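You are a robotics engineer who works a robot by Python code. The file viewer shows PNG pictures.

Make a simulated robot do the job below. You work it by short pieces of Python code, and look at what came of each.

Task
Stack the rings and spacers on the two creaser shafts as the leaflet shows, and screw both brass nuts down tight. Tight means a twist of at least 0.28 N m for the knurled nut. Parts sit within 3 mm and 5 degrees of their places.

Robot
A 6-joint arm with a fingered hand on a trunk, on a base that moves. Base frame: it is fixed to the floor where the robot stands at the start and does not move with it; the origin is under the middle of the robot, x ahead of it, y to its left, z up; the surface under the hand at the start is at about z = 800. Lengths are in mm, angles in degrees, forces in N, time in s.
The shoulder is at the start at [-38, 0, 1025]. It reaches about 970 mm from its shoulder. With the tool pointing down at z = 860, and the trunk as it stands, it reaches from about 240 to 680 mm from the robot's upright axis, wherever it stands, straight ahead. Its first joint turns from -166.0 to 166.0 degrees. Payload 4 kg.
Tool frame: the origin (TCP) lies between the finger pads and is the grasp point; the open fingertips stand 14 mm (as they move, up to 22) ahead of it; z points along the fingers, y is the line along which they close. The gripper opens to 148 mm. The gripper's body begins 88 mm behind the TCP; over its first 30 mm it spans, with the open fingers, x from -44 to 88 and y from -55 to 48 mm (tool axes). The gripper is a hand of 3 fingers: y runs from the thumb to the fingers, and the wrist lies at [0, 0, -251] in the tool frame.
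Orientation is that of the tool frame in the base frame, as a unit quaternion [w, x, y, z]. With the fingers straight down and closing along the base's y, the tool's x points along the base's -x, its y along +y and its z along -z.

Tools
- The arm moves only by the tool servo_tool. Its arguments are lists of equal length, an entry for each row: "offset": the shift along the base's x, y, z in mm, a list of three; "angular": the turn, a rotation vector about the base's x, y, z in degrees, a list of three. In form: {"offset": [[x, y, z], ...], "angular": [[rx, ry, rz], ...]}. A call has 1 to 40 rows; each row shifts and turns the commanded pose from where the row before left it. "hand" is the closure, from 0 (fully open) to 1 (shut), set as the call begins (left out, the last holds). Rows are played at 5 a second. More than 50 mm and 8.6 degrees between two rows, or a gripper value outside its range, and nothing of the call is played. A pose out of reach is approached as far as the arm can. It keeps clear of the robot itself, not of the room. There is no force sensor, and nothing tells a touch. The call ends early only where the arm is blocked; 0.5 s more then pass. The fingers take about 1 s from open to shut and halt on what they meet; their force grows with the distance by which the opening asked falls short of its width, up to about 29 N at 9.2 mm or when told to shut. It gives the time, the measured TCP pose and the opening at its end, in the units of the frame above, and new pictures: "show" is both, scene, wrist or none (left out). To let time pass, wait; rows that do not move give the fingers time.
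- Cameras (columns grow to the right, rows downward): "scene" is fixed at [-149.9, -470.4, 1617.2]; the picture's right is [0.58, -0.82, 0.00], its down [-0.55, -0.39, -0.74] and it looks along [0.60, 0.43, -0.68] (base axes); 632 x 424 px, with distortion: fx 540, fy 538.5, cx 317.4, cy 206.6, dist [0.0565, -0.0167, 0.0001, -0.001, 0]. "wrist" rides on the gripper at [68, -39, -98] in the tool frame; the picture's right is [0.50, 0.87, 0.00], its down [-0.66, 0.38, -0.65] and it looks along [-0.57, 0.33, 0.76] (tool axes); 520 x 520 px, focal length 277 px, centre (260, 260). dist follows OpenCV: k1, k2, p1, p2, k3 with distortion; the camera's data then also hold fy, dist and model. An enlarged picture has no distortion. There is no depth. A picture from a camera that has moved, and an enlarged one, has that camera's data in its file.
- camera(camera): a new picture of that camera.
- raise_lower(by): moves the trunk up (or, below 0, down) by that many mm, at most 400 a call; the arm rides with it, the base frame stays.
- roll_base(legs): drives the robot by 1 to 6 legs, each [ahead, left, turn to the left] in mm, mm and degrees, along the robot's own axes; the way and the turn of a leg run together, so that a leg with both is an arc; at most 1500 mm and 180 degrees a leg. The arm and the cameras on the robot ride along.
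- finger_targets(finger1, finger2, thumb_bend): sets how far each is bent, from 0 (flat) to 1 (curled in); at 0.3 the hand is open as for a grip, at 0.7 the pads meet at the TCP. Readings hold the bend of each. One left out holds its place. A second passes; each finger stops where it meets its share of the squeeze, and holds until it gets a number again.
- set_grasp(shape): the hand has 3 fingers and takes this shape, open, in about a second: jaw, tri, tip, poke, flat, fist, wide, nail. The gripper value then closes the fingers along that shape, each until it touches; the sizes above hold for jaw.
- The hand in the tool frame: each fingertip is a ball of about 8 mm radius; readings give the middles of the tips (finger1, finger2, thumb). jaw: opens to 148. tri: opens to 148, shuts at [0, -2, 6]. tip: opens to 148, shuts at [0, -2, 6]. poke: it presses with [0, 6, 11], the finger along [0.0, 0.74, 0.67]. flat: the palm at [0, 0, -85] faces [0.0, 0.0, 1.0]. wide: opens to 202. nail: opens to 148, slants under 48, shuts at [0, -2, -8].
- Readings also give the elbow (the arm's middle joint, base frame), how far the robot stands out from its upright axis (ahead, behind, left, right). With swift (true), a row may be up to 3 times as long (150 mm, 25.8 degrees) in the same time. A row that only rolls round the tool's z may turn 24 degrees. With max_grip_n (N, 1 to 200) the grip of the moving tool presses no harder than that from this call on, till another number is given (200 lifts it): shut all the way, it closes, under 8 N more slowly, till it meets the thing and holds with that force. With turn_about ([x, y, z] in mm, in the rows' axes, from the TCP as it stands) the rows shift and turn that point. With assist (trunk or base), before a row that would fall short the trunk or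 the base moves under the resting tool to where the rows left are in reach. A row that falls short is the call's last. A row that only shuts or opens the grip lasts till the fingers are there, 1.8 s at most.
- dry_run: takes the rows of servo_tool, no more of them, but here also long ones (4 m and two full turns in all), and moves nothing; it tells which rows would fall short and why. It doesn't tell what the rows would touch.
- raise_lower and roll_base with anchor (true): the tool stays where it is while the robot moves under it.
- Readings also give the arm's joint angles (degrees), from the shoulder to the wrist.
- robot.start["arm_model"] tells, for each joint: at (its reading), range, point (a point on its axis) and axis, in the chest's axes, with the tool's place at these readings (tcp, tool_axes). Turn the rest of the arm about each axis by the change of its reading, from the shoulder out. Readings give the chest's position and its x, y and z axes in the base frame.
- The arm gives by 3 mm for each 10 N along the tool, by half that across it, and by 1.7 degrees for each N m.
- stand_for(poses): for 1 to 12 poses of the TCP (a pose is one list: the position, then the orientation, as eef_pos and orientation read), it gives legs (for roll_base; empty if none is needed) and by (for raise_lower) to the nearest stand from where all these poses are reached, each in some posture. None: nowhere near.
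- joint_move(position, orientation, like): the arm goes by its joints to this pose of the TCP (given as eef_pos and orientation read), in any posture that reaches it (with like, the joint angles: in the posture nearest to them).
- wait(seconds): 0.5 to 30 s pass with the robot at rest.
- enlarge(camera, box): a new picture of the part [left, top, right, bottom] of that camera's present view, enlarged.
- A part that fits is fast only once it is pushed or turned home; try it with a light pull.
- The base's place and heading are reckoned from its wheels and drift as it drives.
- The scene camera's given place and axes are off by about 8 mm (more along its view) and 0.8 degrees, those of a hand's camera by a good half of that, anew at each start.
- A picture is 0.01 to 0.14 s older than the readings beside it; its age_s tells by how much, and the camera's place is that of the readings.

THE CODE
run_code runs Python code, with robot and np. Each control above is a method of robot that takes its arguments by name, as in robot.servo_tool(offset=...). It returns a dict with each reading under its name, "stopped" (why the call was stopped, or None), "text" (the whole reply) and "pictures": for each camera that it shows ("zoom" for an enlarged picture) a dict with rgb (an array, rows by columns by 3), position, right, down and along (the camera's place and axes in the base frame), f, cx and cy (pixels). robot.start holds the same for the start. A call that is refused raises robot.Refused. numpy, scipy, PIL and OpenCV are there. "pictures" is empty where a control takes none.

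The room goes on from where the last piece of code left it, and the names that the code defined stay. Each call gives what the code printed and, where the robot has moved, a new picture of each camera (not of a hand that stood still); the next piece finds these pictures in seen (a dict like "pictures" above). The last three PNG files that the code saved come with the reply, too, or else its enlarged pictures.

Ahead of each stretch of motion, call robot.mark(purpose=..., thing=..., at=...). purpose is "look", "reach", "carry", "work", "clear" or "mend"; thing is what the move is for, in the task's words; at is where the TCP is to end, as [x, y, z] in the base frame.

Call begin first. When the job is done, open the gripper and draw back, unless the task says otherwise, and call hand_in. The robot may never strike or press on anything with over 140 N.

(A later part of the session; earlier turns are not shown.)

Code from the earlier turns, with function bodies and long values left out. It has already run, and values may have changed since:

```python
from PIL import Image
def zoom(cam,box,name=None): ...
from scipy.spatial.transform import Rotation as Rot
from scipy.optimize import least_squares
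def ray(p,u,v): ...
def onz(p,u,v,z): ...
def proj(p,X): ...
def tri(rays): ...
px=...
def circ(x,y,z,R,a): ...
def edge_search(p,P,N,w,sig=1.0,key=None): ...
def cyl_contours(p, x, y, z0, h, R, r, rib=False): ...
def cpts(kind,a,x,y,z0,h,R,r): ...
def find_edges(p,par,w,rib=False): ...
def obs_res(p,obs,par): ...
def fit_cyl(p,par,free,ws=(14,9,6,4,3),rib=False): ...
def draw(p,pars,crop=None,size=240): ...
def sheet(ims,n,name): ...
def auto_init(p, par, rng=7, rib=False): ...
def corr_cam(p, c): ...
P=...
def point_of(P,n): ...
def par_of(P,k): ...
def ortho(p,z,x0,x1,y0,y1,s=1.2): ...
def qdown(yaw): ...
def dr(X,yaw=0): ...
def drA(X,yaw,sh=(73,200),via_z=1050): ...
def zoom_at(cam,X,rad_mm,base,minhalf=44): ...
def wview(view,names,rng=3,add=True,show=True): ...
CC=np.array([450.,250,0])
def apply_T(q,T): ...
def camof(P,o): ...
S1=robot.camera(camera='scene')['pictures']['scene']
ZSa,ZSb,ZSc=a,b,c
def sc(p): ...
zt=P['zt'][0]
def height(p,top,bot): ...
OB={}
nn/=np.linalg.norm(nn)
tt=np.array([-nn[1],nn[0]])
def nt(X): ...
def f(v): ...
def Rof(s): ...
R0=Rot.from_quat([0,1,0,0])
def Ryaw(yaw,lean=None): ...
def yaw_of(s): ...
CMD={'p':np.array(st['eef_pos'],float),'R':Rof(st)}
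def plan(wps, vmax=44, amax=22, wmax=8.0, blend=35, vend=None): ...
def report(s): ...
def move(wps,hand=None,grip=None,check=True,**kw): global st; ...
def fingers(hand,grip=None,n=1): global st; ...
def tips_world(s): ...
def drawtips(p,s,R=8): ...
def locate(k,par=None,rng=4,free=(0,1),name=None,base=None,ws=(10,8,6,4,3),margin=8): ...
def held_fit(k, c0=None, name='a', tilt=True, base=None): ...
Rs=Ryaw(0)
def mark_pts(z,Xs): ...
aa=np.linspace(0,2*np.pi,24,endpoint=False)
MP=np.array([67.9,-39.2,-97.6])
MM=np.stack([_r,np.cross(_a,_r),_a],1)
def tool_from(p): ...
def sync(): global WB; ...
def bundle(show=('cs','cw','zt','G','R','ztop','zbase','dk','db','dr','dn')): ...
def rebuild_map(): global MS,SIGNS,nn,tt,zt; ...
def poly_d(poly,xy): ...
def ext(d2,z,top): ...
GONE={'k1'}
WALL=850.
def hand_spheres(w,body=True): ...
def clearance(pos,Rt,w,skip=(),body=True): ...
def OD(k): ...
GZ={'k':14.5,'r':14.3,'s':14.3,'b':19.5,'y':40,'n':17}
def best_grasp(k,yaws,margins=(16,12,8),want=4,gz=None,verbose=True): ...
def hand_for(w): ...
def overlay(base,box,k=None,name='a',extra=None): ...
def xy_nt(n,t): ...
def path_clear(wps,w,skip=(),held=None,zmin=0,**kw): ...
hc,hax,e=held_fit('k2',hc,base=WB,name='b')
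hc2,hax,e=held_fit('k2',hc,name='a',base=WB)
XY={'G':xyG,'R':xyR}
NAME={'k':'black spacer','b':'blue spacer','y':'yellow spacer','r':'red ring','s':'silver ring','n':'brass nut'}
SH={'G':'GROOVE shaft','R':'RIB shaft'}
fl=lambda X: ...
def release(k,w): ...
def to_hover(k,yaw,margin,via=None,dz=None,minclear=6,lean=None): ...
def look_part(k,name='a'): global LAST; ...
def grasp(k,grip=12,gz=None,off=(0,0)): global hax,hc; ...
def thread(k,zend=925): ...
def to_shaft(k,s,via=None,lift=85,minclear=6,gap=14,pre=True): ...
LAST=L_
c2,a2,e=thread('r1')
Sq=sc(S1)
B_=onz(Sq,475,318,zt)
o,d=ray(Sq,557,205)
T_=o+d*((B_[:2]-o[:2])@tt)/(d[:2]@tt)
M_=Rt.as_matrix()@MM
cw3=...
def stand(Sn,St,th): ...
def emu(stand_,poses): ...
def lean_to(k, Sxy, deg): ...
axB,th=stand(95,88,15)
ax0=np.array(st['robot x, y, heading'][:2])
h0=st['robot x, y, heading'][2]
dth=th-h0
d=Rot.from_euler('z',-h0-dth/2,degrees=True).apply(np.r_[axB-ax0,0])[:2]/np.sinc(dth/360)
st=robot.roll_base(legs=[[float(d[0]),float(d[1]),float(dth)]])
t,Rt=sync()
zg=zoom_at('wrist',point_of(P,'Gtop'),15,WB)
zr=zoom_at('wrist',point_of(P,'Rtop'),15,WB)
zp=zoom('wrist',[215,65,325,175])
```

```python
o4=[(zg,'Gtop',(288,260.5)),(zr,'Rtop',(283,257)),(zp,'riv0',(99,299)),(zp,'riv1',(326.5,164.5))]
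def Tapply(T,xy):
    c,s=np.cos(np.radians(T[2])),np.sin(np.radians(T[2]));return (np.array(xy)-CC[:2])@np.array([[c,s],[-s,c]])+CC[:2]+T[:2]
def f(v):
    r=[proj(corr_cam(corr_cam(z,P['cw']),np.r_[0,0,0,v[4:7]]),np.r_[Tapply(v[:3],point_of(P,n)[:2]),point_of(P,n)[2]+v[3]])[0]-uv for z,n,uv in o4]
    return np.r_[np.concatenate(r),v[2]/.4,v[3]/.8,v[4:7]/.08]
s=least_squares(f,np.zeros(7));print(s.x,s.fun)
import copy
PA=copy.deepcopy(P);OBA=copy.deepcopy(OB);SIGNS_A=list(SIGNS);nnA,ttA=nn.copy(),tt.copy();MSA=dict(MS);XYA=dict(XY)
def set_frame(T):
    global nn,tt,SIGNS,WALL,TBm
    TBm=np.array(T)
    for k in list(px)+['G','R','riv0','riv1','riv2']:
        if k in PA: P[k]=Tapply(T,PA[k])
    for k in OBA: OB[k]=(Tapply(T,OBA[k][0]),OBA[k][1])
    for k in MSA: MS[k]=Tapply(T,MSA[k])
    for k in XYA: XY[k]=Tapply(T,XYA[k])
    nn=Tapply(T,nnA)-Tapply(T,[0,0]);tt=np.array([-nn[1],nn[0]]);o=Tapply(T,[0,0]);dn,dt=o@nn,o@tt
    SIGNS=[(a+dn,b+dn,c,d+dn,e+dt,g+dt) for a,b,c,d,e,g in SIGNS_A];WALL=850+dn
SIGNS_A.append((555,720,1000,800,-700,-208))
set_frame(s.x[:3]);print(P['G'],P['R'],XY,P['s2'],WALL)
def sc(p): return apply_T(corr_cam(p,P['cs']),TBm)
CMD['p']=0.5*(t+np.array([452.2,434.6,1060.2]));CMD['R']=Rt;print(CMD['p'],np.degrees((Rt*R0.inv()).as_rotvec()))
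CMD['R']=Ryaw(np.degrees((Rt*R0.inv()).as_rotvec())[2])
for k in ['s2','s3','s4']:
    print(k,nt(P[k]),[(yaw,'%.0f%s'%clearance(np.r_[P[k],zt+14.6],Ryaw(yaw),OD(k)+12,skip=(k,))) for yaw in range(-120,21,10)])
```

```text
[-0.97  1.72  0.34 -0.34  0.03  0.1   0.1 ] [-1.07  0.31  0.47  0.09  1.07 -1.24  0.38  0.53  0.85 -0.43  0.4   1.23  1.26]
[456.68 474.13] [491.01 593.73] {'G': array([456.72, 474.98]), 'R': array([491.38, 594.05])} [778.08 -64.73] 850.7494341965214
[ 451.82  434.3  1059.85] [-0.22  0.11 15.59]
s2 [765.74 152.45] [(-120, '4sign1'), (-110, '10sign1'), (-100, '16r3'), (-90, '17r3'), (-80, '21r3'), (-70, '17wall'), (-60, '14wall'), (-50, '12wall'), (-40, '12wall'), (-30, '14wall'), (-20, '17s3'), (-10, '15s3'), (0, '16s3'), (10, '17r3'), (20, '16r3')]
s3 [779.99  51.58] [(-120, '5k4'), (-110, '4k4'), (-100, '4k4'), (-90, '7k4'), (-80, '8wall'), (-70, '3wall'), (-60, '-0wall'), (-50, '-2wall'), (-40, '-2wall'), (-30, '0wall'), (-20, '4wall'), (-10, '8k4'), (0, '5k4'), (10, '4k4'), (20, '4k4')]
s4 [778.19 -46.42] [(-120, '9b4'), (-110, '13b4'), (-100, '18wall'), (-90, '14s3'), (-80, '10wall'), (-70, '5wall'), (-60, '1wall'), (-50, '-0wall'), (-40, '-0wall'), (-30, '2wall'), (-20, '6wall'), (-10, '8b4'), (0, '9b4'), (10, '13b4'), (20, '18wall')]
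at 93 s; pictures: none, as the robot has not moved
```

```python
def to_hover(k,yaw,margin,via=(),dz=16,minclear=6,lean=None,rise=True,zr=1044,app=50,side=None):
    h=P['d'+k[0]][0];w=OD(k)+margin;zh=zt+h+14+dz
    robot.mark(purpose='reach',thing=NAME[k[0]],at=fl(np.r_[P[k],zt+GZ[k[0]]]))
    Rg=Ryaw(yaw,lean);cur_=CMD['p'];wps=[]
    if rise:
        wps.append([np.r_[cur_[:2],zr],None,30])
        if nt(cur_)[1]>650: wps.append([np.r_[xy_nt(300,520),zr],None,70])
    for v in via: wps.append([np.array(v,float),None,100])
    last=wps[-1][0] if wps else cur_;D=np.linalg.norm(last[:2]-P[k]);u=(last[:2]-P[k])/D
    wps+=[[np.r_[P[k]+u*min(12,.1*D),zh+app],None,55],[np.r_[P[k],zh],None]]
    L=np.cumsum([np.linalg.norm(b[0]-a) for a,b in zip([cur_]+[w_[0] for w_ in wps],wps)]);L0=L[0]*0.9 if rise else 0
    for w_,l in zip(wps,L):
        a=np.clip((l-L0)/(L[-2]+15-L0),0,1);w_[1]=Rot.from_rotvec((Rg*CMD['R'].inv()).as_rotvec()*a)*CMD['R']
    wps=[tuple(w_) for w_ in wps]
    assert path_clear(wps,max(w,st['gripper_width']),skip=(k,))>minclear
    move(wps,hand=hand_for(w) if abs(w-st['gripper_width'])>3 else None)
    return look_part(k)
to_hover('s2',-84,16,via=[np.r_[xy_nt(400,290),1030],np.r_[xy_nt(620,130),940]],rise=False)
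print(st['text'])
zz=zoom('scene',[330,40,500,200],'c')
```

```text
path clearance (np.float64(24.2), 'wall', array([778., -65., 844.])) 19 rows
t 97.7 pos [778.0, -64.6, 842.0] err [-0.08  0.13 -2.05] rot err [0.08 0.09 0.16] w 73.7 stopped None
s2 seen [781.4  -60.65] vs map [3.31 4.08] rel [  4.19   2.92 -38.88] 0.49 | free z rel [  4.18   2.94 -38.83] 0.47 reading-cmd [-0.88  1.16 -1.77]
t: 97.7
eef_pos: [778.0, -64.6, 842.0]
orientation: [-0.001, 0.668, 0.744, 0.0]
gripper_width: 73.7
shape: jaw
bend: [0.5, 0.5, 0.5]
fingertips: [[39.3, 22.3, 6.5], [-38.1, 21.6, 5.8], [-0.1, -45.1, 5.7]]
joint angles: [27.4, 48.7, 0.0, 54.1, 5.4, 67.8, -19.3]
elbow: [452.3, 6.7, 1189.9]
joints allow a turn about the tool's z of: [190.0, -150.0]
trunk travel left (down, up): [-175.0, 142.0]
robot x, y, heading: [152.1, 68.4, 15.9]
stands out: [620.0, 313.0, 340.0, 375.0]
chest position: [88.8, 50.2, 1030.7]
chest axes: [[0.945, 0.2682, -0.1874], [-0.273, 0.962, -0.0001], [0.1803, 0.0512, 0.9823]]
at 98 s; pictures: scene, wrist, a.png, c.png
```

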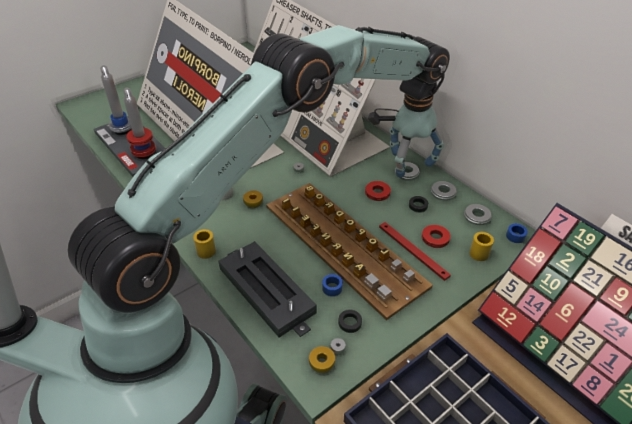

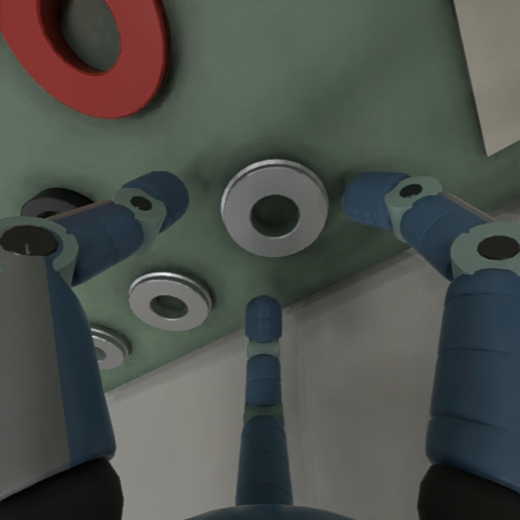

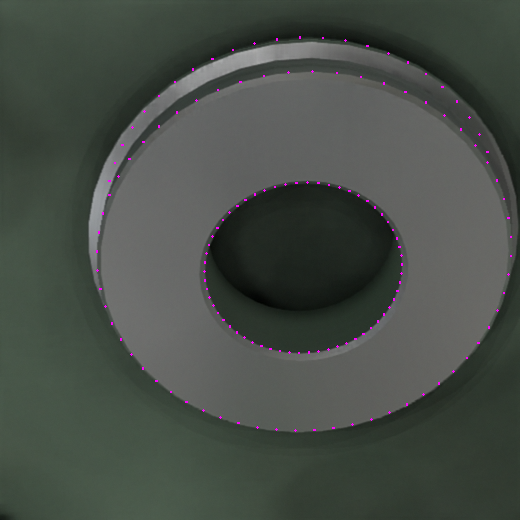

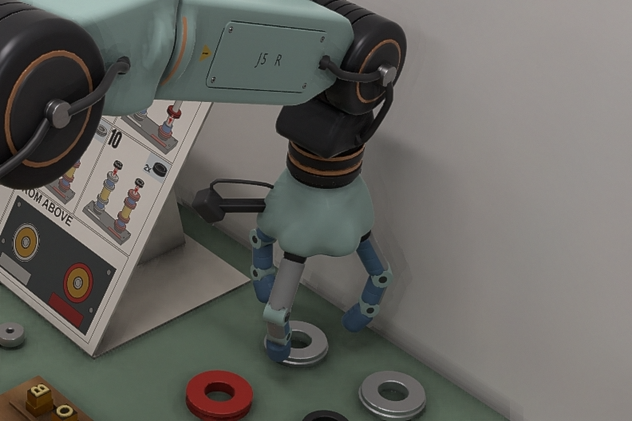

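```python
L_=dict(LAST);q=corr_cam(WB,P['cw'])
for uv in [(107,392),(290,304),(410,252)]: print('edge',nt(onz(q,*uv,zt)))
print('sign2 foot corner',nt(onz(q,487,156,zt+2)))
for k in ['s3','r3']:
    p1,e,_,_=locate(k,base=WB,rng=7,name='c' if k=='s3' else None);print(k,p1[:2]-P[k],e)
dfar=L_['xy']-P['s2']
for k in ['s2','s3','s4','b4','y2','r3','r4','k4']: P[k]=P[k]+dfar
LAST=L_
grasp('s2')
```

```text
edge [ 842.24 -119.73]
edge [840.83 119.29]
edge [844.79 206.04]
sign2 foot corner [806.02 254.41]
s3 [3.75 4.2 ] 0.4488448462728475
r3 [3.46 3.76] 0.18307120717132658
grasp at [781.91 -61.33 819.09] a-b [ 0.86 -1.14  1.83]
t 98.8 pos [780.9, -61.4, 818.5] err [-1.01 -0.07 -0.59] rot err [-0.08 -0.09  0.16] w 73.7 stopped None
t 100.3 pos [780.9, -61.3, 818.0] err [-1.01  0.03 -1.09] rot err [-0.08 -0.09  0.16] w 50.1 stopped None
[[28.1, 15.2, 4.8], [-28.7, 18.0, 5.4], [-0.8, -32.4, 6.0]] [0.57, 0.56, 0.57]
held s2 bottom(tool) [-0.85  0.54 14.98] tilt [ 0.48 -0.51] res 0.41
at 100 s; pictures: scene, wrist, c.png, b.png
```

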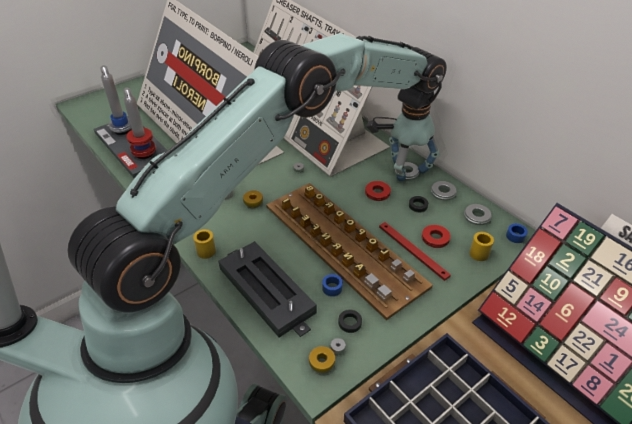

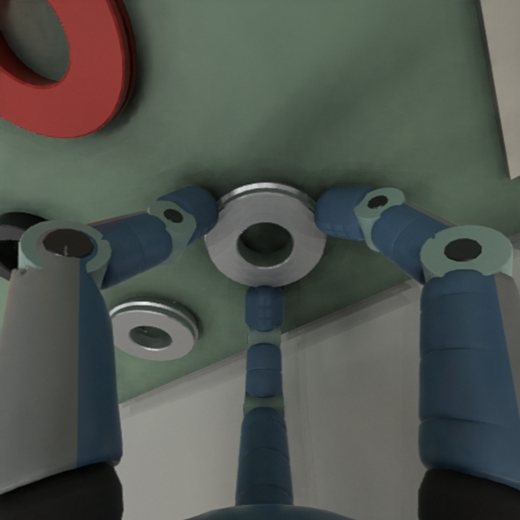

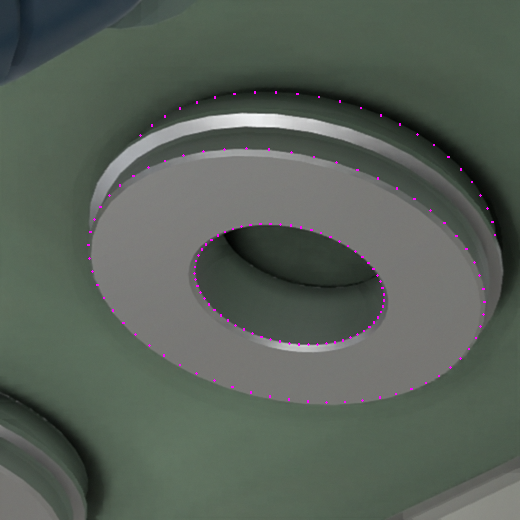

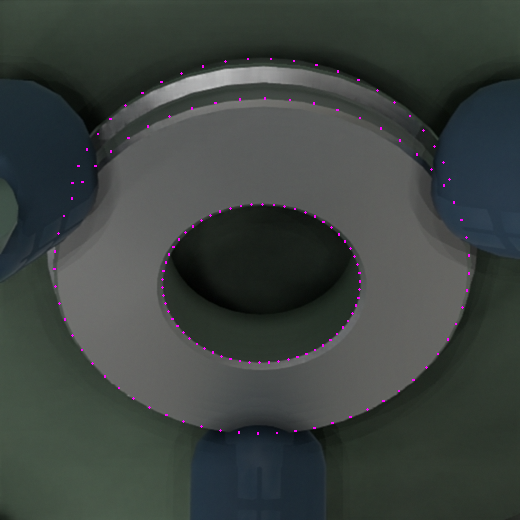

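```python
WALL=843.
def to_shaft(k,s,via=(),lift=70,minclear=6,gap=10,Rp=None,zc=None):
    hb=hc[2];robot.mark(purpose='carry',thing=NAME[k[0]]+' to the '+SH[s],at=fl(np.r_[XY[s],925]))
    ax=-hax if hax[2]<0 else hax
    Rp=Rs if Rp is None else Rp
    v=np.cross(Rp.apply(ax),[0,0,-1]);tilt=np.degrees(np.arcsin(np.linalg.norm(v)))
    if tilt>1.6: Rp=Rot.from_rotvec(v/np.linalg.norm(v)*np.radians(tilt))*Rp;print('tilt comp',tilt)
    o=Rp.apply(hc);xy=XY[s]-o[:2];zh=P['ztop'][0]+gap-o[2];zc=zc or P['ztop'][0]+max(hb,14)+27
    cur_=CMD['p'];pr=xy_nt(nt(P['G'])[0]-4,nt(P['G'])[1]-85)
    wps=[[np.r_[cur_[:2],cur_[2]+lift],None,45]]+[[np.array(v,float),None,100] for v in via]+[[np.r_[pr,zc],None,45],[np.r_[xy,zc+1],None,14],[np.r_[xy,zh],None]]
    L=np.cumsum([np.linalg.norm(b[0]-a) for a,b in zip([cur_]+[w_[0] for w_ in wps],wps)]);L0=L[0]
    for w_,l in zip(wps,L):
        a=np.clip((l-L0)/(L[-2]-L0),0,1);w_[1]=Rot.from_rotvec((Rp*CMD['R'].inv()).as_rotvec()*a)*CMD['R']
    wps=[tuple(w_) for w_ in wps]
    assert path_clear(wps,st['gripper_width'],held=(hb,OD(k)/2),zmin=cur_[2]+30)>minclear
    move(wps)
    t,Rt=sync();c2,a2,e=held_fit(k,hc,base=WB,name='b') if np.degrees(np.arccos(abs(hax[2])))<4 else held_fit2(k);print('reading-cmd',t-CMD['p'],'slip',c2-hc)
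    return c2,a2,e
def shaft_overlay(s,name='a',box=None):
    # draws the shaft where the held part would be centred on it
    t,Rt=tool_from(WB);C=t+Rt.apply(hc_now);z=zoom('wrist',box or [195,110,335,250]);zt_=P['ztop'][0]
    a=np.linspace(0,2*np.pi,48,endpoint=False)
    X=np.vstack([circ(C[0],C[1],zt_,4.9,a),circ(C[0],C[1],zt_-4.2,7.5,a),circ(C[0],C[1],zt_-33,12,a),circ(C[0],C[1],STK[s],12,a)])
    mark_pts(z,X).resize((900,900),Image.LANCZOS).save(name+'.png')
STK={'G':818.9+10.8+10.7+19.3+10.7,'R':818.9+10.8+10.7+19.3}
hc_now,a2,e=to_shaft('s2','R',via=[np.r_[xy_nt(620,130),935],np.r_[xy_nt(390,300),1020]])
shaft_overlay('R')
```

```text
path clearance (np.float64(20.9), 'wall', array([780., -61., 854.])) 23 rows
t 105.4 pos [490.4, 594.9, 1019.4] err [-0.14  1.39 -1.17] rot err [-0.11  0.11 -0.  ] w 4.6 stopped None
held s2 bottom(tool) [-1.28 -3.67 13.19] tilt [-0.3  -0.35] res 0.63
reading-cmd [-0.13  1.11 -0.78] slip [-0.43 -4.22 -1.78]
at 105 s; pictures: scene, wrist, b.png, a.png
```

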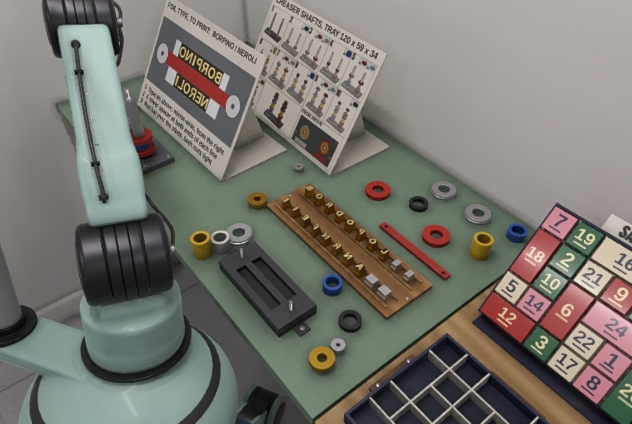

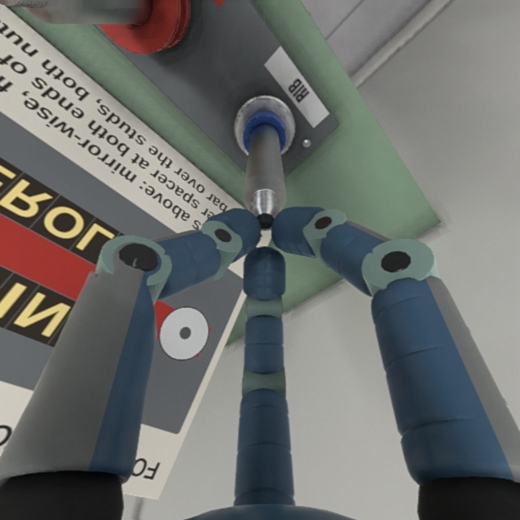

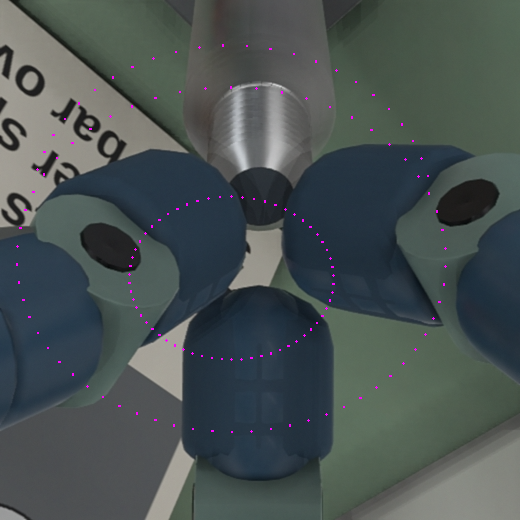

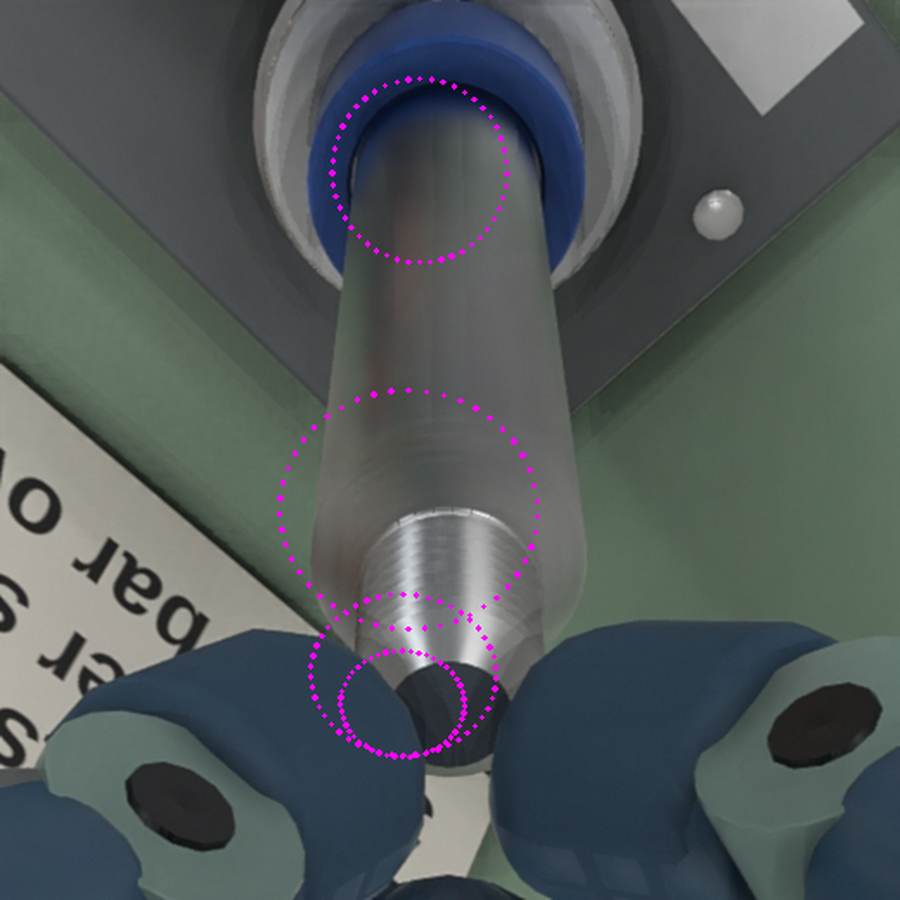

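```python
print(st['text'])
S2=robot.camera(camera='scene')['pictures']['scene']
a=zoom('scene',[175,180,285,275],'a');Za=a
b=zoom('scene',[110,0,340,200],'b');Zb=b
A_=S1['rgb'].astype(int);B_=S2['rgb'].astype(int)
Image.fromarray(np.clip(np.abs(A_-B_)*3,0,255).astype(np.uint8)).resize((1264,848)).save('c.png')
```

```text
t: 105.4
eef_pos: [490.4, 594.9, 1019.4]
orientation: [-0.001, 0.0, 1.0, -0.001]
gripper_width: 4.6
shape: jaw
bend: [0.68, 0.68, 0.69]
fingertips: [[10.2, 6.3, 6.3], [-8.8, 5.1, 7.1], [-0.3, -11.0, 6.2]]
joint angles: [-42.5, 40.7, 0.0, 42.7, -7.3, 88.7, -31.9]
elbow: [304.2, 306.3, 1244.1]
joints allow a turn about the tool's z of: [200.0, -140.0]
trunk travel left (down, up): [-175.0, 142.0]
robot x, y, heading: [152.1, 68.3, 15.9]
stands out: [523.0, 313.0, 469.0, 260.0]
chest position: [88.9, 50.2, 1030.7]
chest axes: [[0.945, 0.2682, -0.1874], [-0.273, 0.962, -0.0001], [0.1803, 0.0513, 0.9823]]
at 105 s; pictures: a.png, b.png, c.png
```

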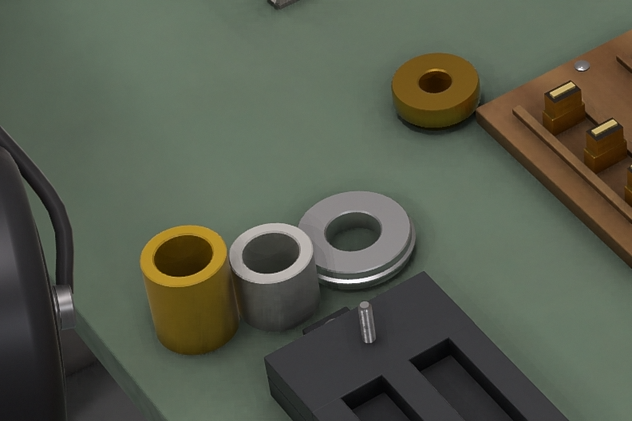

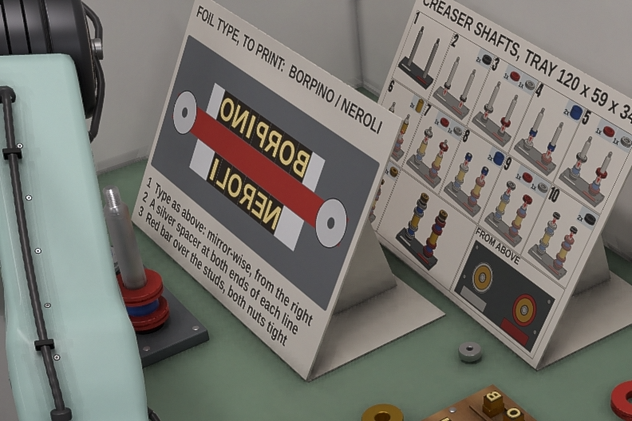

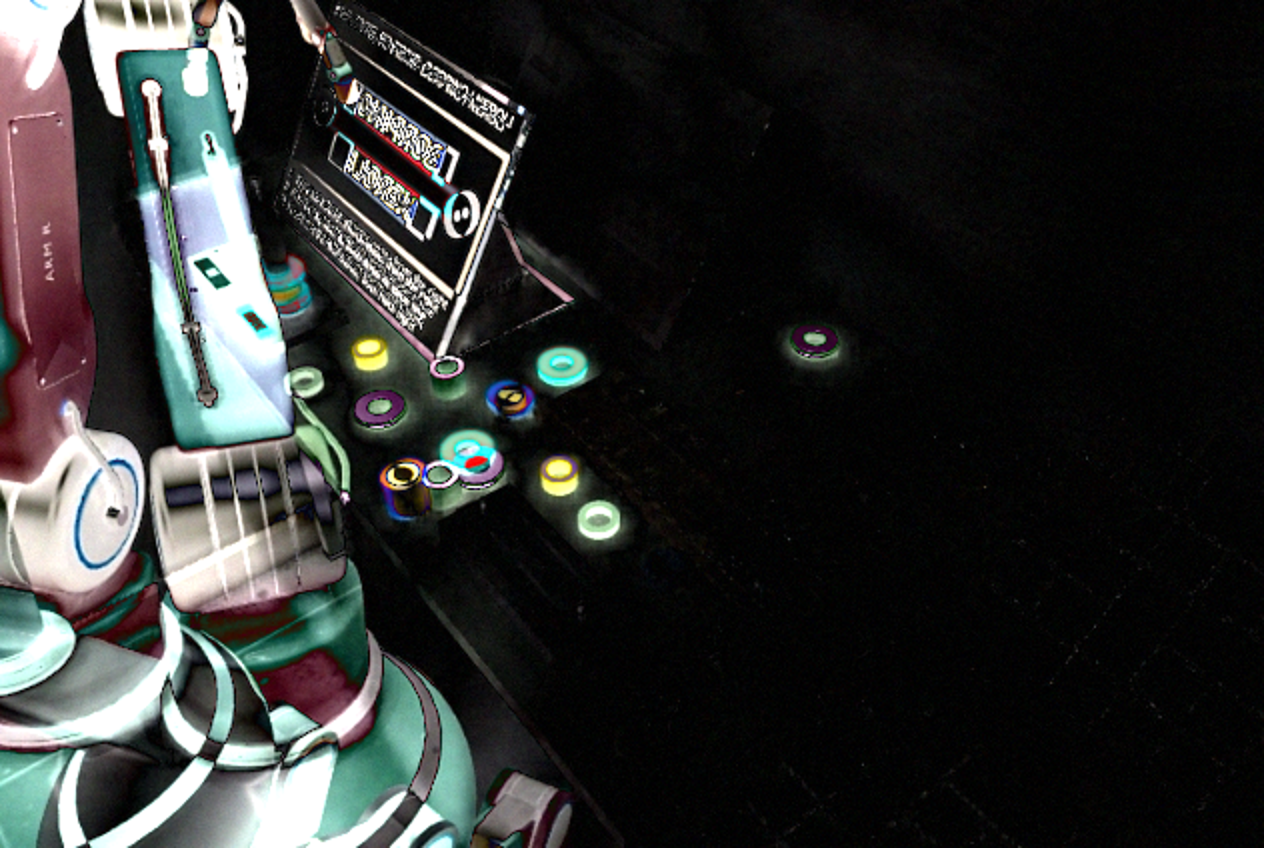

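```python
q=sc(Za);W_HOME=P['w'].copy();ims=[];new={}
for k,uv in [('y1',(184,255)),('w',(272,252)),('s2',(355,232)),('n1',(436,81))]:
    h=P['d'+k[0]][0];X=onz(q,*uv,zt+h);par=np.r_[X[:2],zt,P['d'+k[0]]]
    par=auto_init(q,par,rng=3,rib=k[0]=='s');par,obs,e=fit_cyl(q,par,[0,1],ws=(5,4,3),rib=k[0] in 'sn')
    print(k,par[:2],nt(par[:2]),'moved',par[:2]-P[k],round(e,2));new[k]=par[:2];ims.append(draw(q,[par],120))
sheet(ims,4,'a')
for k in new: P[k]=new[k]+[2,.5]
GONE.discard('s2')
qb=sc(Zb);Bn=onz(qb,307,381,zt);Ln=onz(qb,131,218,zt);print('sign BR now',nt(Bn),'BL',nt(Ln),'was',SIGNS[0]);print('was BL',nt(onz(sc(ZSc),241,237,zt)),nt(onz(sc(ZSc),416,394,zt)))
Sxy=xy_nt(96,89)
for k in new: print(k,np.linalg.norm(P[k]-Sxy),np.linalg.norm(P[k]-xy_nt(-12,140)))
for k,gz in [('s2',13),('w',26),('y1',38)]:
    print(k,[(yaw,'%.0f%s'%min(clearance(np.r_[P[k],zt+gz+dz],Ryaw(yaw),OD(k)+10,skip=(k,)) for dz in (0,10))) for yaw in range(-120,1,10)])
```

```text
y1 [313.61 144.86] [261.47 225.76] moved [-6.66  2.03] 0.11
w [345.69 124.49] [297.92 215.03] moved [-126.09 -107.38] 0.14
s2 [391.76 118.75] [343.79 222.22] moved [-389.64  179.39] 0.31
n1 [490.38 151.76] [429.47 281.16] moved [  1.4  -11.01] 0.31
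sign BR now [406.93 397.47] BL [397.92 825.93] was (np.float64(402.5731632911139), np.float64(543.2041090254992), np.float64(1066.0022796639098), np.float64(583.2851906581261), np.float64(407.86475140516364), np.float64(807.8647514051636))
was BL [390.12 809.28] [404.08 413.54]
y1 216.7055291540027 288.61366190650597
w 240.08696028811448 320.8538883334414
s2 283.3973909574788 367.143207084486
n1 386.9377540522184 465.5058831284203
s2 [(-120, '-11w'), (-110, '-19w'), (-100, '-25w'), (-90, '-23w'), (-80, '-16w'), (-70, '-8w'), (-60, '-6tab2'), (-50, '-6tab2'), (-40, '-4holder'), (-30, '-7holder'), (-20, '-9holder'), (-10, '-8holder'), (0, '-11w')]
w [(-120, '-24y1'), (-110, '-21y1'), (-100, '-15y1'), (-90, '-9y1'), (-80, '-3y1'), (-70, '1s2'), (-60, '1s2'), (-50, '-1y1'), (-40, '-6y1'), (-30, '-12y1'), (-20, '-18y1'), (-10, '-24y1'), (0, '-24y1')]
y1 [(-120, '5w'), (-110, '-1w'), (-100, '-6w'), (-90, '-8w'), (-80, '-8w'), (-70, '-8w'), (-60, '-8w'), (-50, '-8w'), (-40, '-8w'), (-30, '-8w'), (-20, '-3w'), (-10, '2w'), (0, '5w')]
at 105 s; pictures: a.png
```

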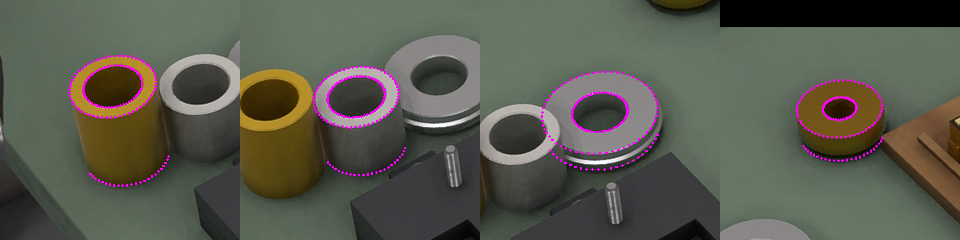

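```python
# keep the map in the present (B) frame as the new reference
SIGNS[0]=(404,545,1066,590,392,830)
def freeze():
    global PA,OBA,SIGNS_A,nnA,ttA,MSA,XYA,WALL_A,W_HOME_A,TS
    PA=copy.deepcopy(P);OBA=copy.deepcopy(OB);SIGNS_A=list(SIGNS);nnA,ttA=nn.copy(),tt.copy();MSA=dict(MS);XYA=dict(XY);WALL_A=WALL;W_HOME_A=W_HOME.copy()
    TS=list(globals().get('TS',[]))+[TBm.copy()]
def set_frame(T):
    global nn,tt,SIGNS,WALL,TBm,W_HOME
    TBm=np.array(T)
    for k in list(px)+['G','R','riv0','riv1','riv2']:
        if k in PA: P[k]=Tapply(T,PA[k])
    for k in OBA: OB[k]=(Tapply(T,OBA[k][0]),OBA[k][1])
    for k in MSA: MS[k]=Tapply(T,MSA[k])
    for k in XYA: XY[k]=Tapply(T,XYA[k])
    nn=Tapply(T,nnA)-Tapply(T,[0,0]);tt=np.array([-nn[1],nn[0]]);o=Tapply(T,[0,0]);dn,dt=o@nn,o@tt
    SIGNS=[(a+dn,b+dn,c,d+dn,e+dt,g+dt) for a,b,c,d,e,g in SIGNS_A];WALL=WALL_A+dn;W_HOME=Tapply(T,W_HOME_A)
def sc(p):
    q=corr_cam(p,P['cs'])
    for T in TS+[TBm]: q=apply_T(q,T)
    return q
freeze();set_frame([0,0,0])
NAME['w']='white spare spacer';GZ['w']=30
dB=xy_nt(-12-96,140-89)
robot.mark(purpose='mend',thing='white spare spacer, knocked out of place by the dropped ring',at=fl(np.r_[P['w'],zt+30]))
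wps=[(np.r_[CMD['p'][:2],1046],CMD['R'],12),(np.r_[xy_nt(300,470),1046],Ryaw(-20),80),(np.r_[P['w']-dB,920],Ryaw(-62))]
assert path_clear(wps,48)>8
move(wps,hand=hand_for(48))
h0=st['robot x, y, heading'][2];d=Rot.from_euler('z',-h0,degrees=True).apply(np.r_[dB,0])
def drive(d,dth=0):
    global st
    st=robot.roll_base(legs=[[float(d[0]),float(d[1]),float(dth)]]);print(st['robot x, y, heading'],st['eef_pos'],st['stopped'])
    e=np.array(st['eef_pos']);t,Rt=sync();CMD['p']=0.5*(t+e)+[0,0,.5]
    CMD['R']=Ryaw(np.degrees((Rt*R0.inv()).as_rotvec())[2]);print(CMD['p'],np.degrees((Rt*R0.inv()).as_rotvec()),'shoulder',nt(np.array(st['chest position'])+30*np.array(st['chest axes'][0])))
drive(d)
res={};ims=[]
for k in ['w','y1','s2']:
    p1,e,z,_=locate(k,base=WB,rng=7,name='t');res[k]=p1[:2];print(k,p1[:2]-P[k],e);ims.append(Image.open('t.png').copy())
sheet(ims,3,'a')
```

```text
path clearance (np.float64(31.3), 'R', array([ 486.,  579., 1043.])) 15 rows
t 108.9 pos [436.3, 47.6, 918.0] err [-1.12  1.43 -2.  ] rot err [0.16 0.04 0.15] w 48.0 stopped None
[63.8, 147.6, 15.7] [348.8, 124.8, 917.9] None
[347.95 125.06 918.97] [ -0.02   0.05 -61.87] shoulder [-11.34 140.41]
w [-0.04  0.28] 0.30342547395435326
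y1 [-0.11  0.19] 0.3163730436206864
s2 [0.03 0.44] 0.45957862021386575
at 111 s; pictures: scene, wrist, t.png, a.png
```

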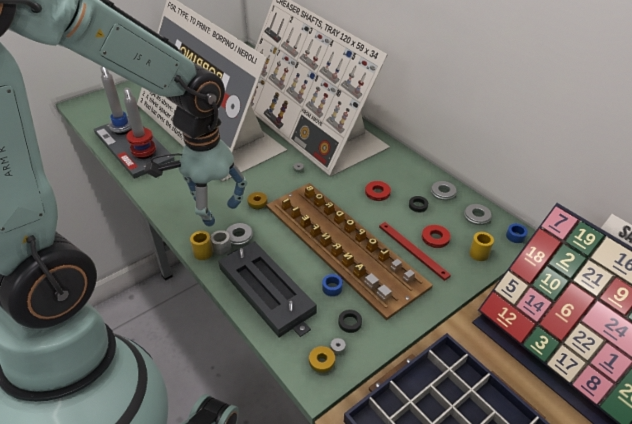

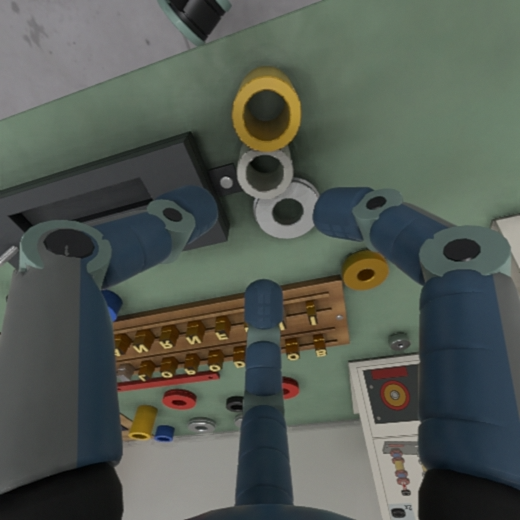

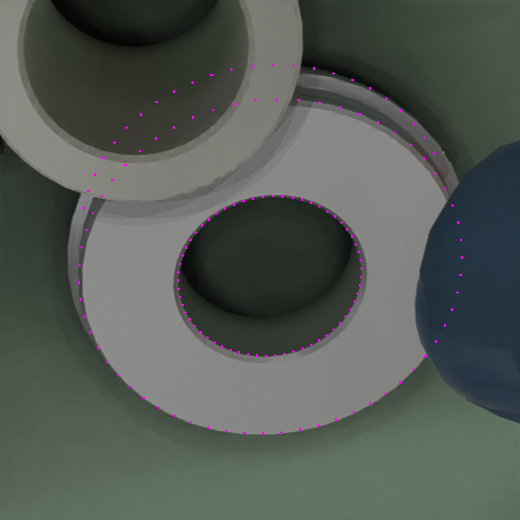

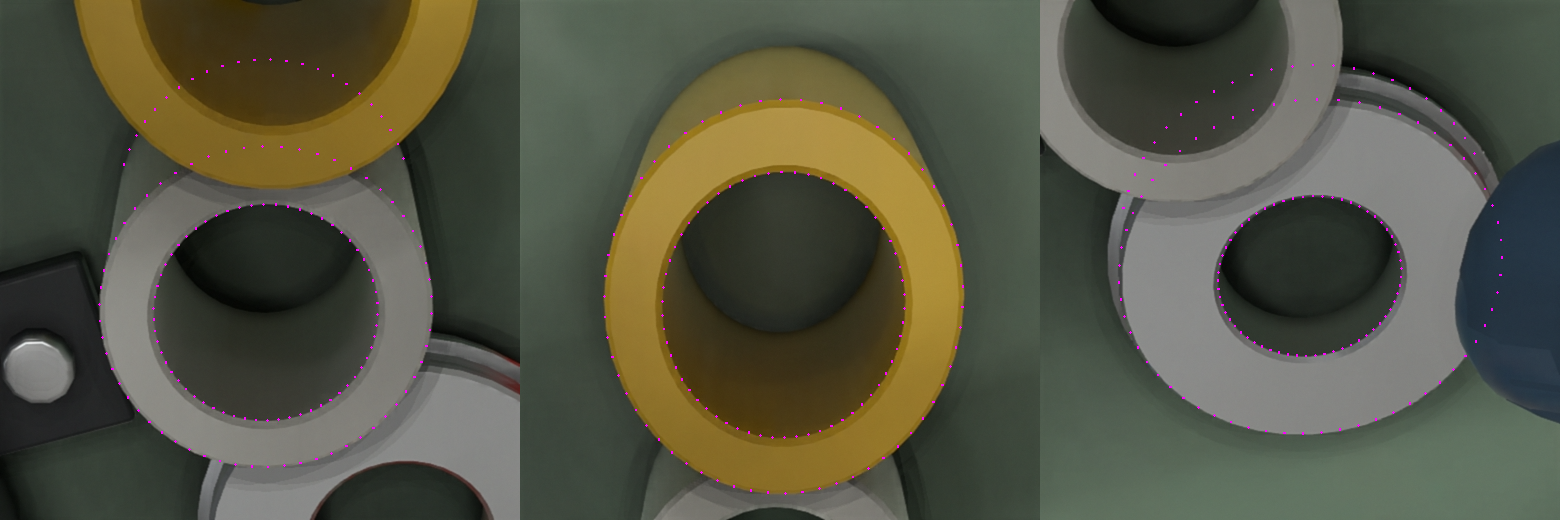

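```python
for k in res: P[k]=res[k]
print(min(clearance(np.r_[P['w'],zt+29+dz],CMD['R'],48,skip=('w',)) for dz in (0,8,16,24)))
move([(np.r_[P['w'],875],CMD['R'],10),(np.r_[P['w'],zt+29],CMD['R'])],amax=12)
t,Rt=sync();p1,e,_,_=locate('w',base=WB,free=(0,1,2),rng=3,name='a');print('rel',p1[:3]-t,e)
assert np.linalg.norm((p1[:3]-t)[:2])<2.5
fingers(1.0,grip=12);sync();hc,hax,e=held_fit('w',[0,0,29],base=WB,name='b')
HOME=W_HOME+xy_nt(-4,-5);Pw=P['w'].copy()
print([(yaw,'%.0f%s'%min(clearance(np.r_[HOME,zt+29+dz],Ryaw(yaw),50,skip=('w',)) for dz in (0,10))) for yaw in range(-90,1,10)])
```

```text
(np.float64(4.3431932961754), 's2')
t 112.2 pos [347.6, 125.2, 831.5] err [-0.05 -0.07 -0.89] rot err [-0.06 -0.1   0.02] w 48.0 stopped None
rel [  0.97  -0.53 -28.19] 0.30085167743385755
t 113.3 pos [347.9, 125.1, 831.4] err [ 0.25 -0.17 -0.99] rot err [-0.16 -0.04  0.02] w 32.3 stopped None
[[20.4, 11.5, 6.3], [-22.8, 12.9, 6.0], [0.1, -22.4, 6.1]] [0.61, 0.61, 0.61]
held w bottom(tool) [-0.38  0.47 28.02] tilt [-0.27 -0.04] res 0.21
[(-90, '14sign0'), (-80, '18sign0'), (-70, '22sign0'), (-60, '27sign0'), (-50, '32sign0'), (-40, '27sign0'), (-30, '18sign0'), (-20, '10sign0'), (-10, '4sign0'), (0, '2sign0')]
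at 113 s; pictures: scene, wrist, a.png, b.png
```

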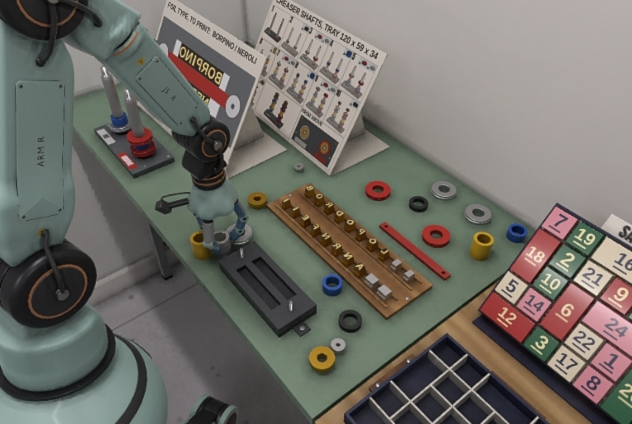

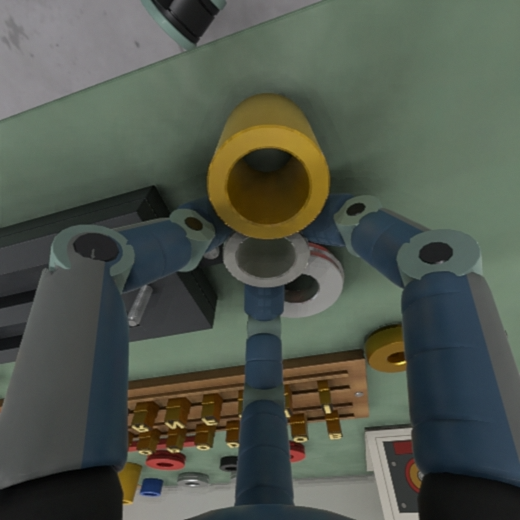

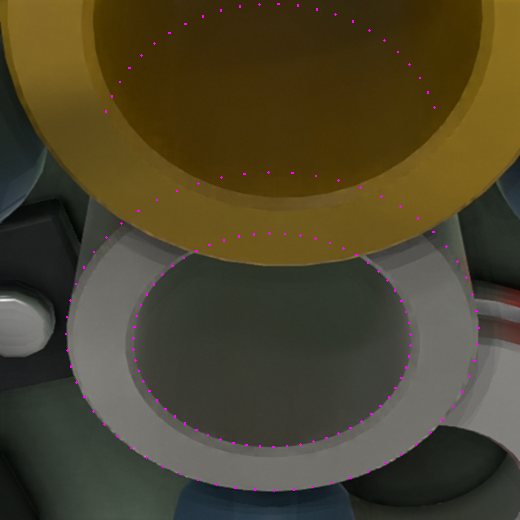

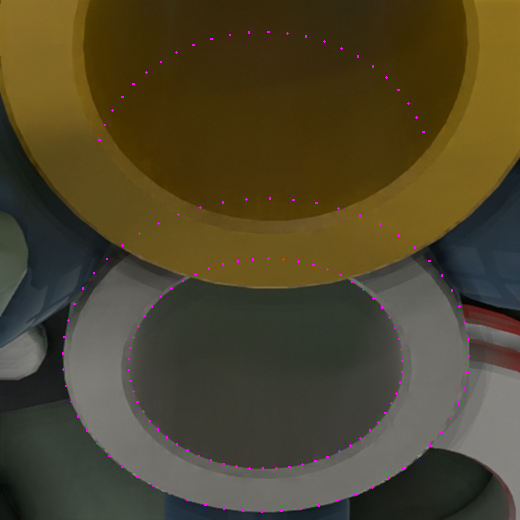

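```python
robot.mark(purpose='mend',thing='white spare spacer back to its place',at=fl(np.r_[HOME,zt+29]))
p0=CMD['p'].copy();away=np.array([.35,.94])
wps=[(np.r_[p0[:2]+away*3,p0[2]+34],CMD['R'],10),(np.r_[p0[:2]+away*40,p0[2]+48],Ryaw(-60),25),(np.r_[HOME,p0[2]+40],Ryaw(-55),25),(np.r_[HOME,p0[2]-0.3],Ryaw(-55))]
print(path_clear(wps,33,skip=('w',),zmin=p0[2]+15))
move(wps,vmax=26,amax=9)
sync();c2,a2,e=held_fit('w',hc,base=WB,name='b');assert st['gripper_width']>28 and np.linalg.norm(c2-hc)<2.5
robot.mark(purpose='clear',thing='white spare spacer',at=fl(np.r_[HOME,880]))
fingers(hand_for(68));P['w']=HOME.copy()
sync();p1,e,_,_=locate('w',base=WB,free=(0,1),rng=3,name='a');print(p1[:2]-W_HOME,e)
for gz in (12,):
  for m in (10,7):
    print(m,[(yaw,'%.0f%s'%min(clearance(np.r_[P['s2'],zt+gz+dz],Ryaw(yaw),OD('s2')+m,skip=('s2',)) for dz in (0,10))) for yaw in range(-120,1,6)])
```

```text
path clearance (np.float64(-0.2), 'y1', array([351., 134., 859.])) 7 rows
-0.2
t 115.9 pos [465.7, 229.5, 831.3] err [-0.85  1.33 -0.79] rot err [-0.25  0.26 -0.03] w 32.5 stopped None
held w bottom(tool) [ 0.04  0.83 27.69] tilt [0.55 1.14] res 0.24
t 117.0 pos [465.4, 228.5, 832.5] err [-1.15  0.33  0.41] rot err [-0.2   0.11 -0.03] w 68.0 stopped None
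[[36.7, 20.6, 5.5], [-36.4, 20.9, 6.7], [-0.3, -42.8, 6.4]] [0.51, 0.52, 0.51]
[-5.31 -0.97] 0.769300372711468
10 [(-120, '-2y1'), (-114, '-4y1'), (-108, '-5y1'), (-102, '-4y1'), (-96, '-1y1'), (-90, '3y1'), (-84, '6tab2'), (-78, '2tab2'), (-72, '-1tab2'), (-66, '-5tab2'), (-60, '-7tab2'), (-54, '-7tab2'), (-48, '-7tab2'), (-42, '-4holder'), (-36, '-6holder'), (-30, '-7holder'), (-24, '-8holder'), (-18, '-8holder'), (-12, '-8holder'), (-6, '-5holder'), (0, '-2y1')]
7 [(-120, '-1y1'), (-114, '-3y1'), (-108, '-4y1'), (-102, '-3y1'), (-96, '-0y1'), (-90, '4y1'), (-84, '6tab2'), (-78, '3tab2'), (-72, '-1tab2'), (-66, '-4tab2'), (-60, '-6tab2'), (-54, '-6tab2'), (-48, '-6tab2'), (-42, '-4holder'), (-36, '-5holder'), (-30, '-6holder'), (-24, '-7holder'), (-18, '-7holder'), (-12, '-7holder'), (-6, '-5holder'), (0, '-1y1')]
at 117 s; pictures: scene, wrist, b.png, a.png
```

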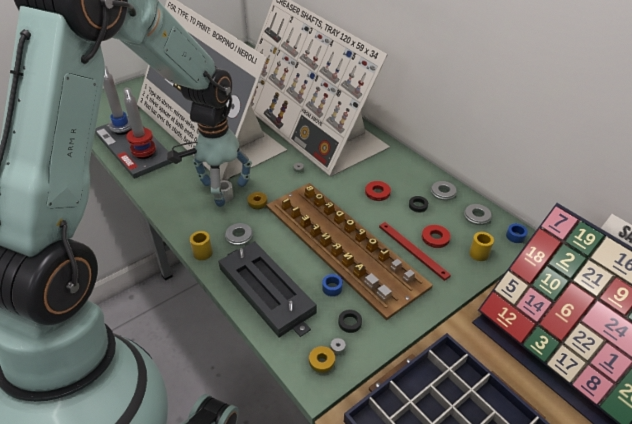

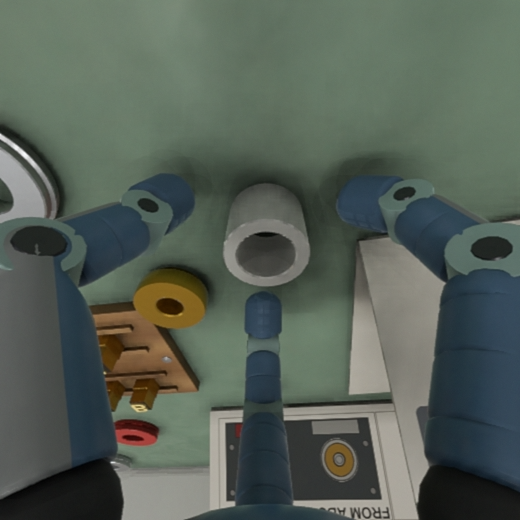

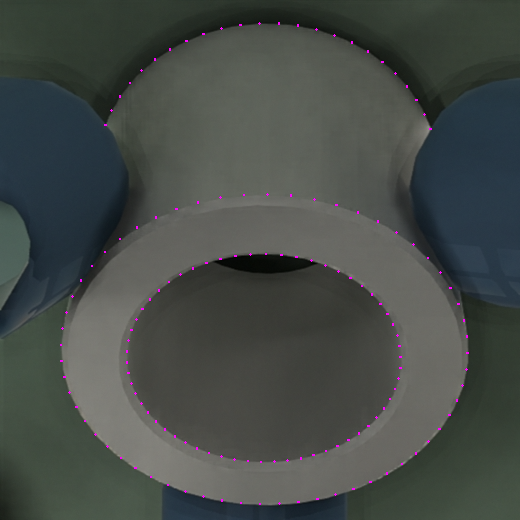

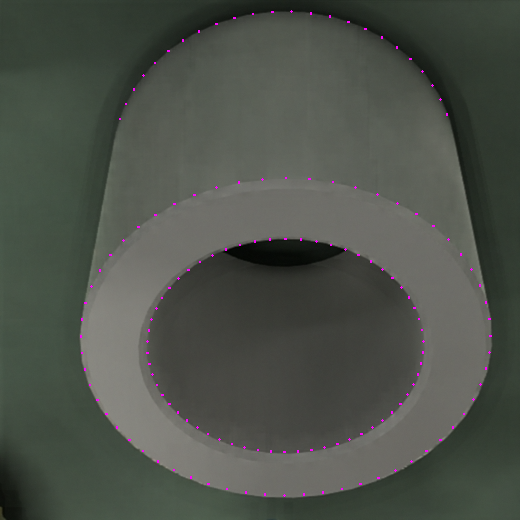

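```python
robot.mark(purpose='mend',thing='dropped silver ring',at=fl(np.r_[P['s2'],zt+12]))
Rg=Ryaw(-85);wps=[(np.r_[CMD['p'][:2],885],CMD['R'],20),(np.r_[P['s2']+[6,8],885],Ryaw(-83),20),(np.r_[P['s2'],zt+41],Rg)]
assert path_clear(wps,68,skip=('s2',))>5
move(wps);L=look_part('s2');P['s2']=L['xy'].copy()
p1,e,_,_=locate('y1',base=WB,rng=4);print('y1',p1[:2]-P['y1'],e)
print(min(clearance(np.r_[P['s2'],zt+11+dz],Rg,68,skip=('s2',)) for dz in (0,10)))
a=CMD['p']+L['rel']+[0,0,12.0];print(a)
move([(np.r_[a[:2],CMD['p'][2]-8],CMD['R'],4),(a,CMD['R'])],amax=8)
t,Rt=sync();p1,e,_,_=locate('s2',base=WB,free=(0,1,2),rng=3,name='b');print('rel',p1[:3]-t,e,st['fingertips'],st['bend'],t-CMD['p'])
za=zoom('scene',[190,195,295,265]);drawtips(sc(za),st).save('c.png')
```

```text
path clearance (np.float64(11.6), 'y1', array([394., 120., 844.])) 7 rows
t 118.8 pos [393.3, 119.6, 843.7] err [-0.49 -0.09 -0.69] rot err [ 0.24  0.09 -0.22] w 68.5 stopped None
s2 seen [393.61 122.22] vs map [-0.18  2.53] rel [  0.71   0.15 -39.29] 0.72 | free z rel [  0.83  -0.04 -39.74] 0.47 reading-cmd [-0.89  2.39 -1.71]
y1 [-0.53  2.63] 0.916256070098286
(np.float64(4.866164474850805), 'y1')
[394.62 119.64 816.65]
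t 120.1 pos [394.3, 120.1, 816.7] err [-0.32  0.46  0.05] rot err [ 0.24  0.09 -0.06] w 68.5 stopped None
rel [  0.     0.09 -13.19] 0.4824803088565299 [[36.7, 20.6, 5.5], [-36.3, 21.6, 6.1], [-0.3, -42.8, 6.4]] [0.51, 0.51, 0.51] [-1.7   0.92  1.08]
at 120 s; pictures: scene, wrist, a.png, b.png, c.png
```

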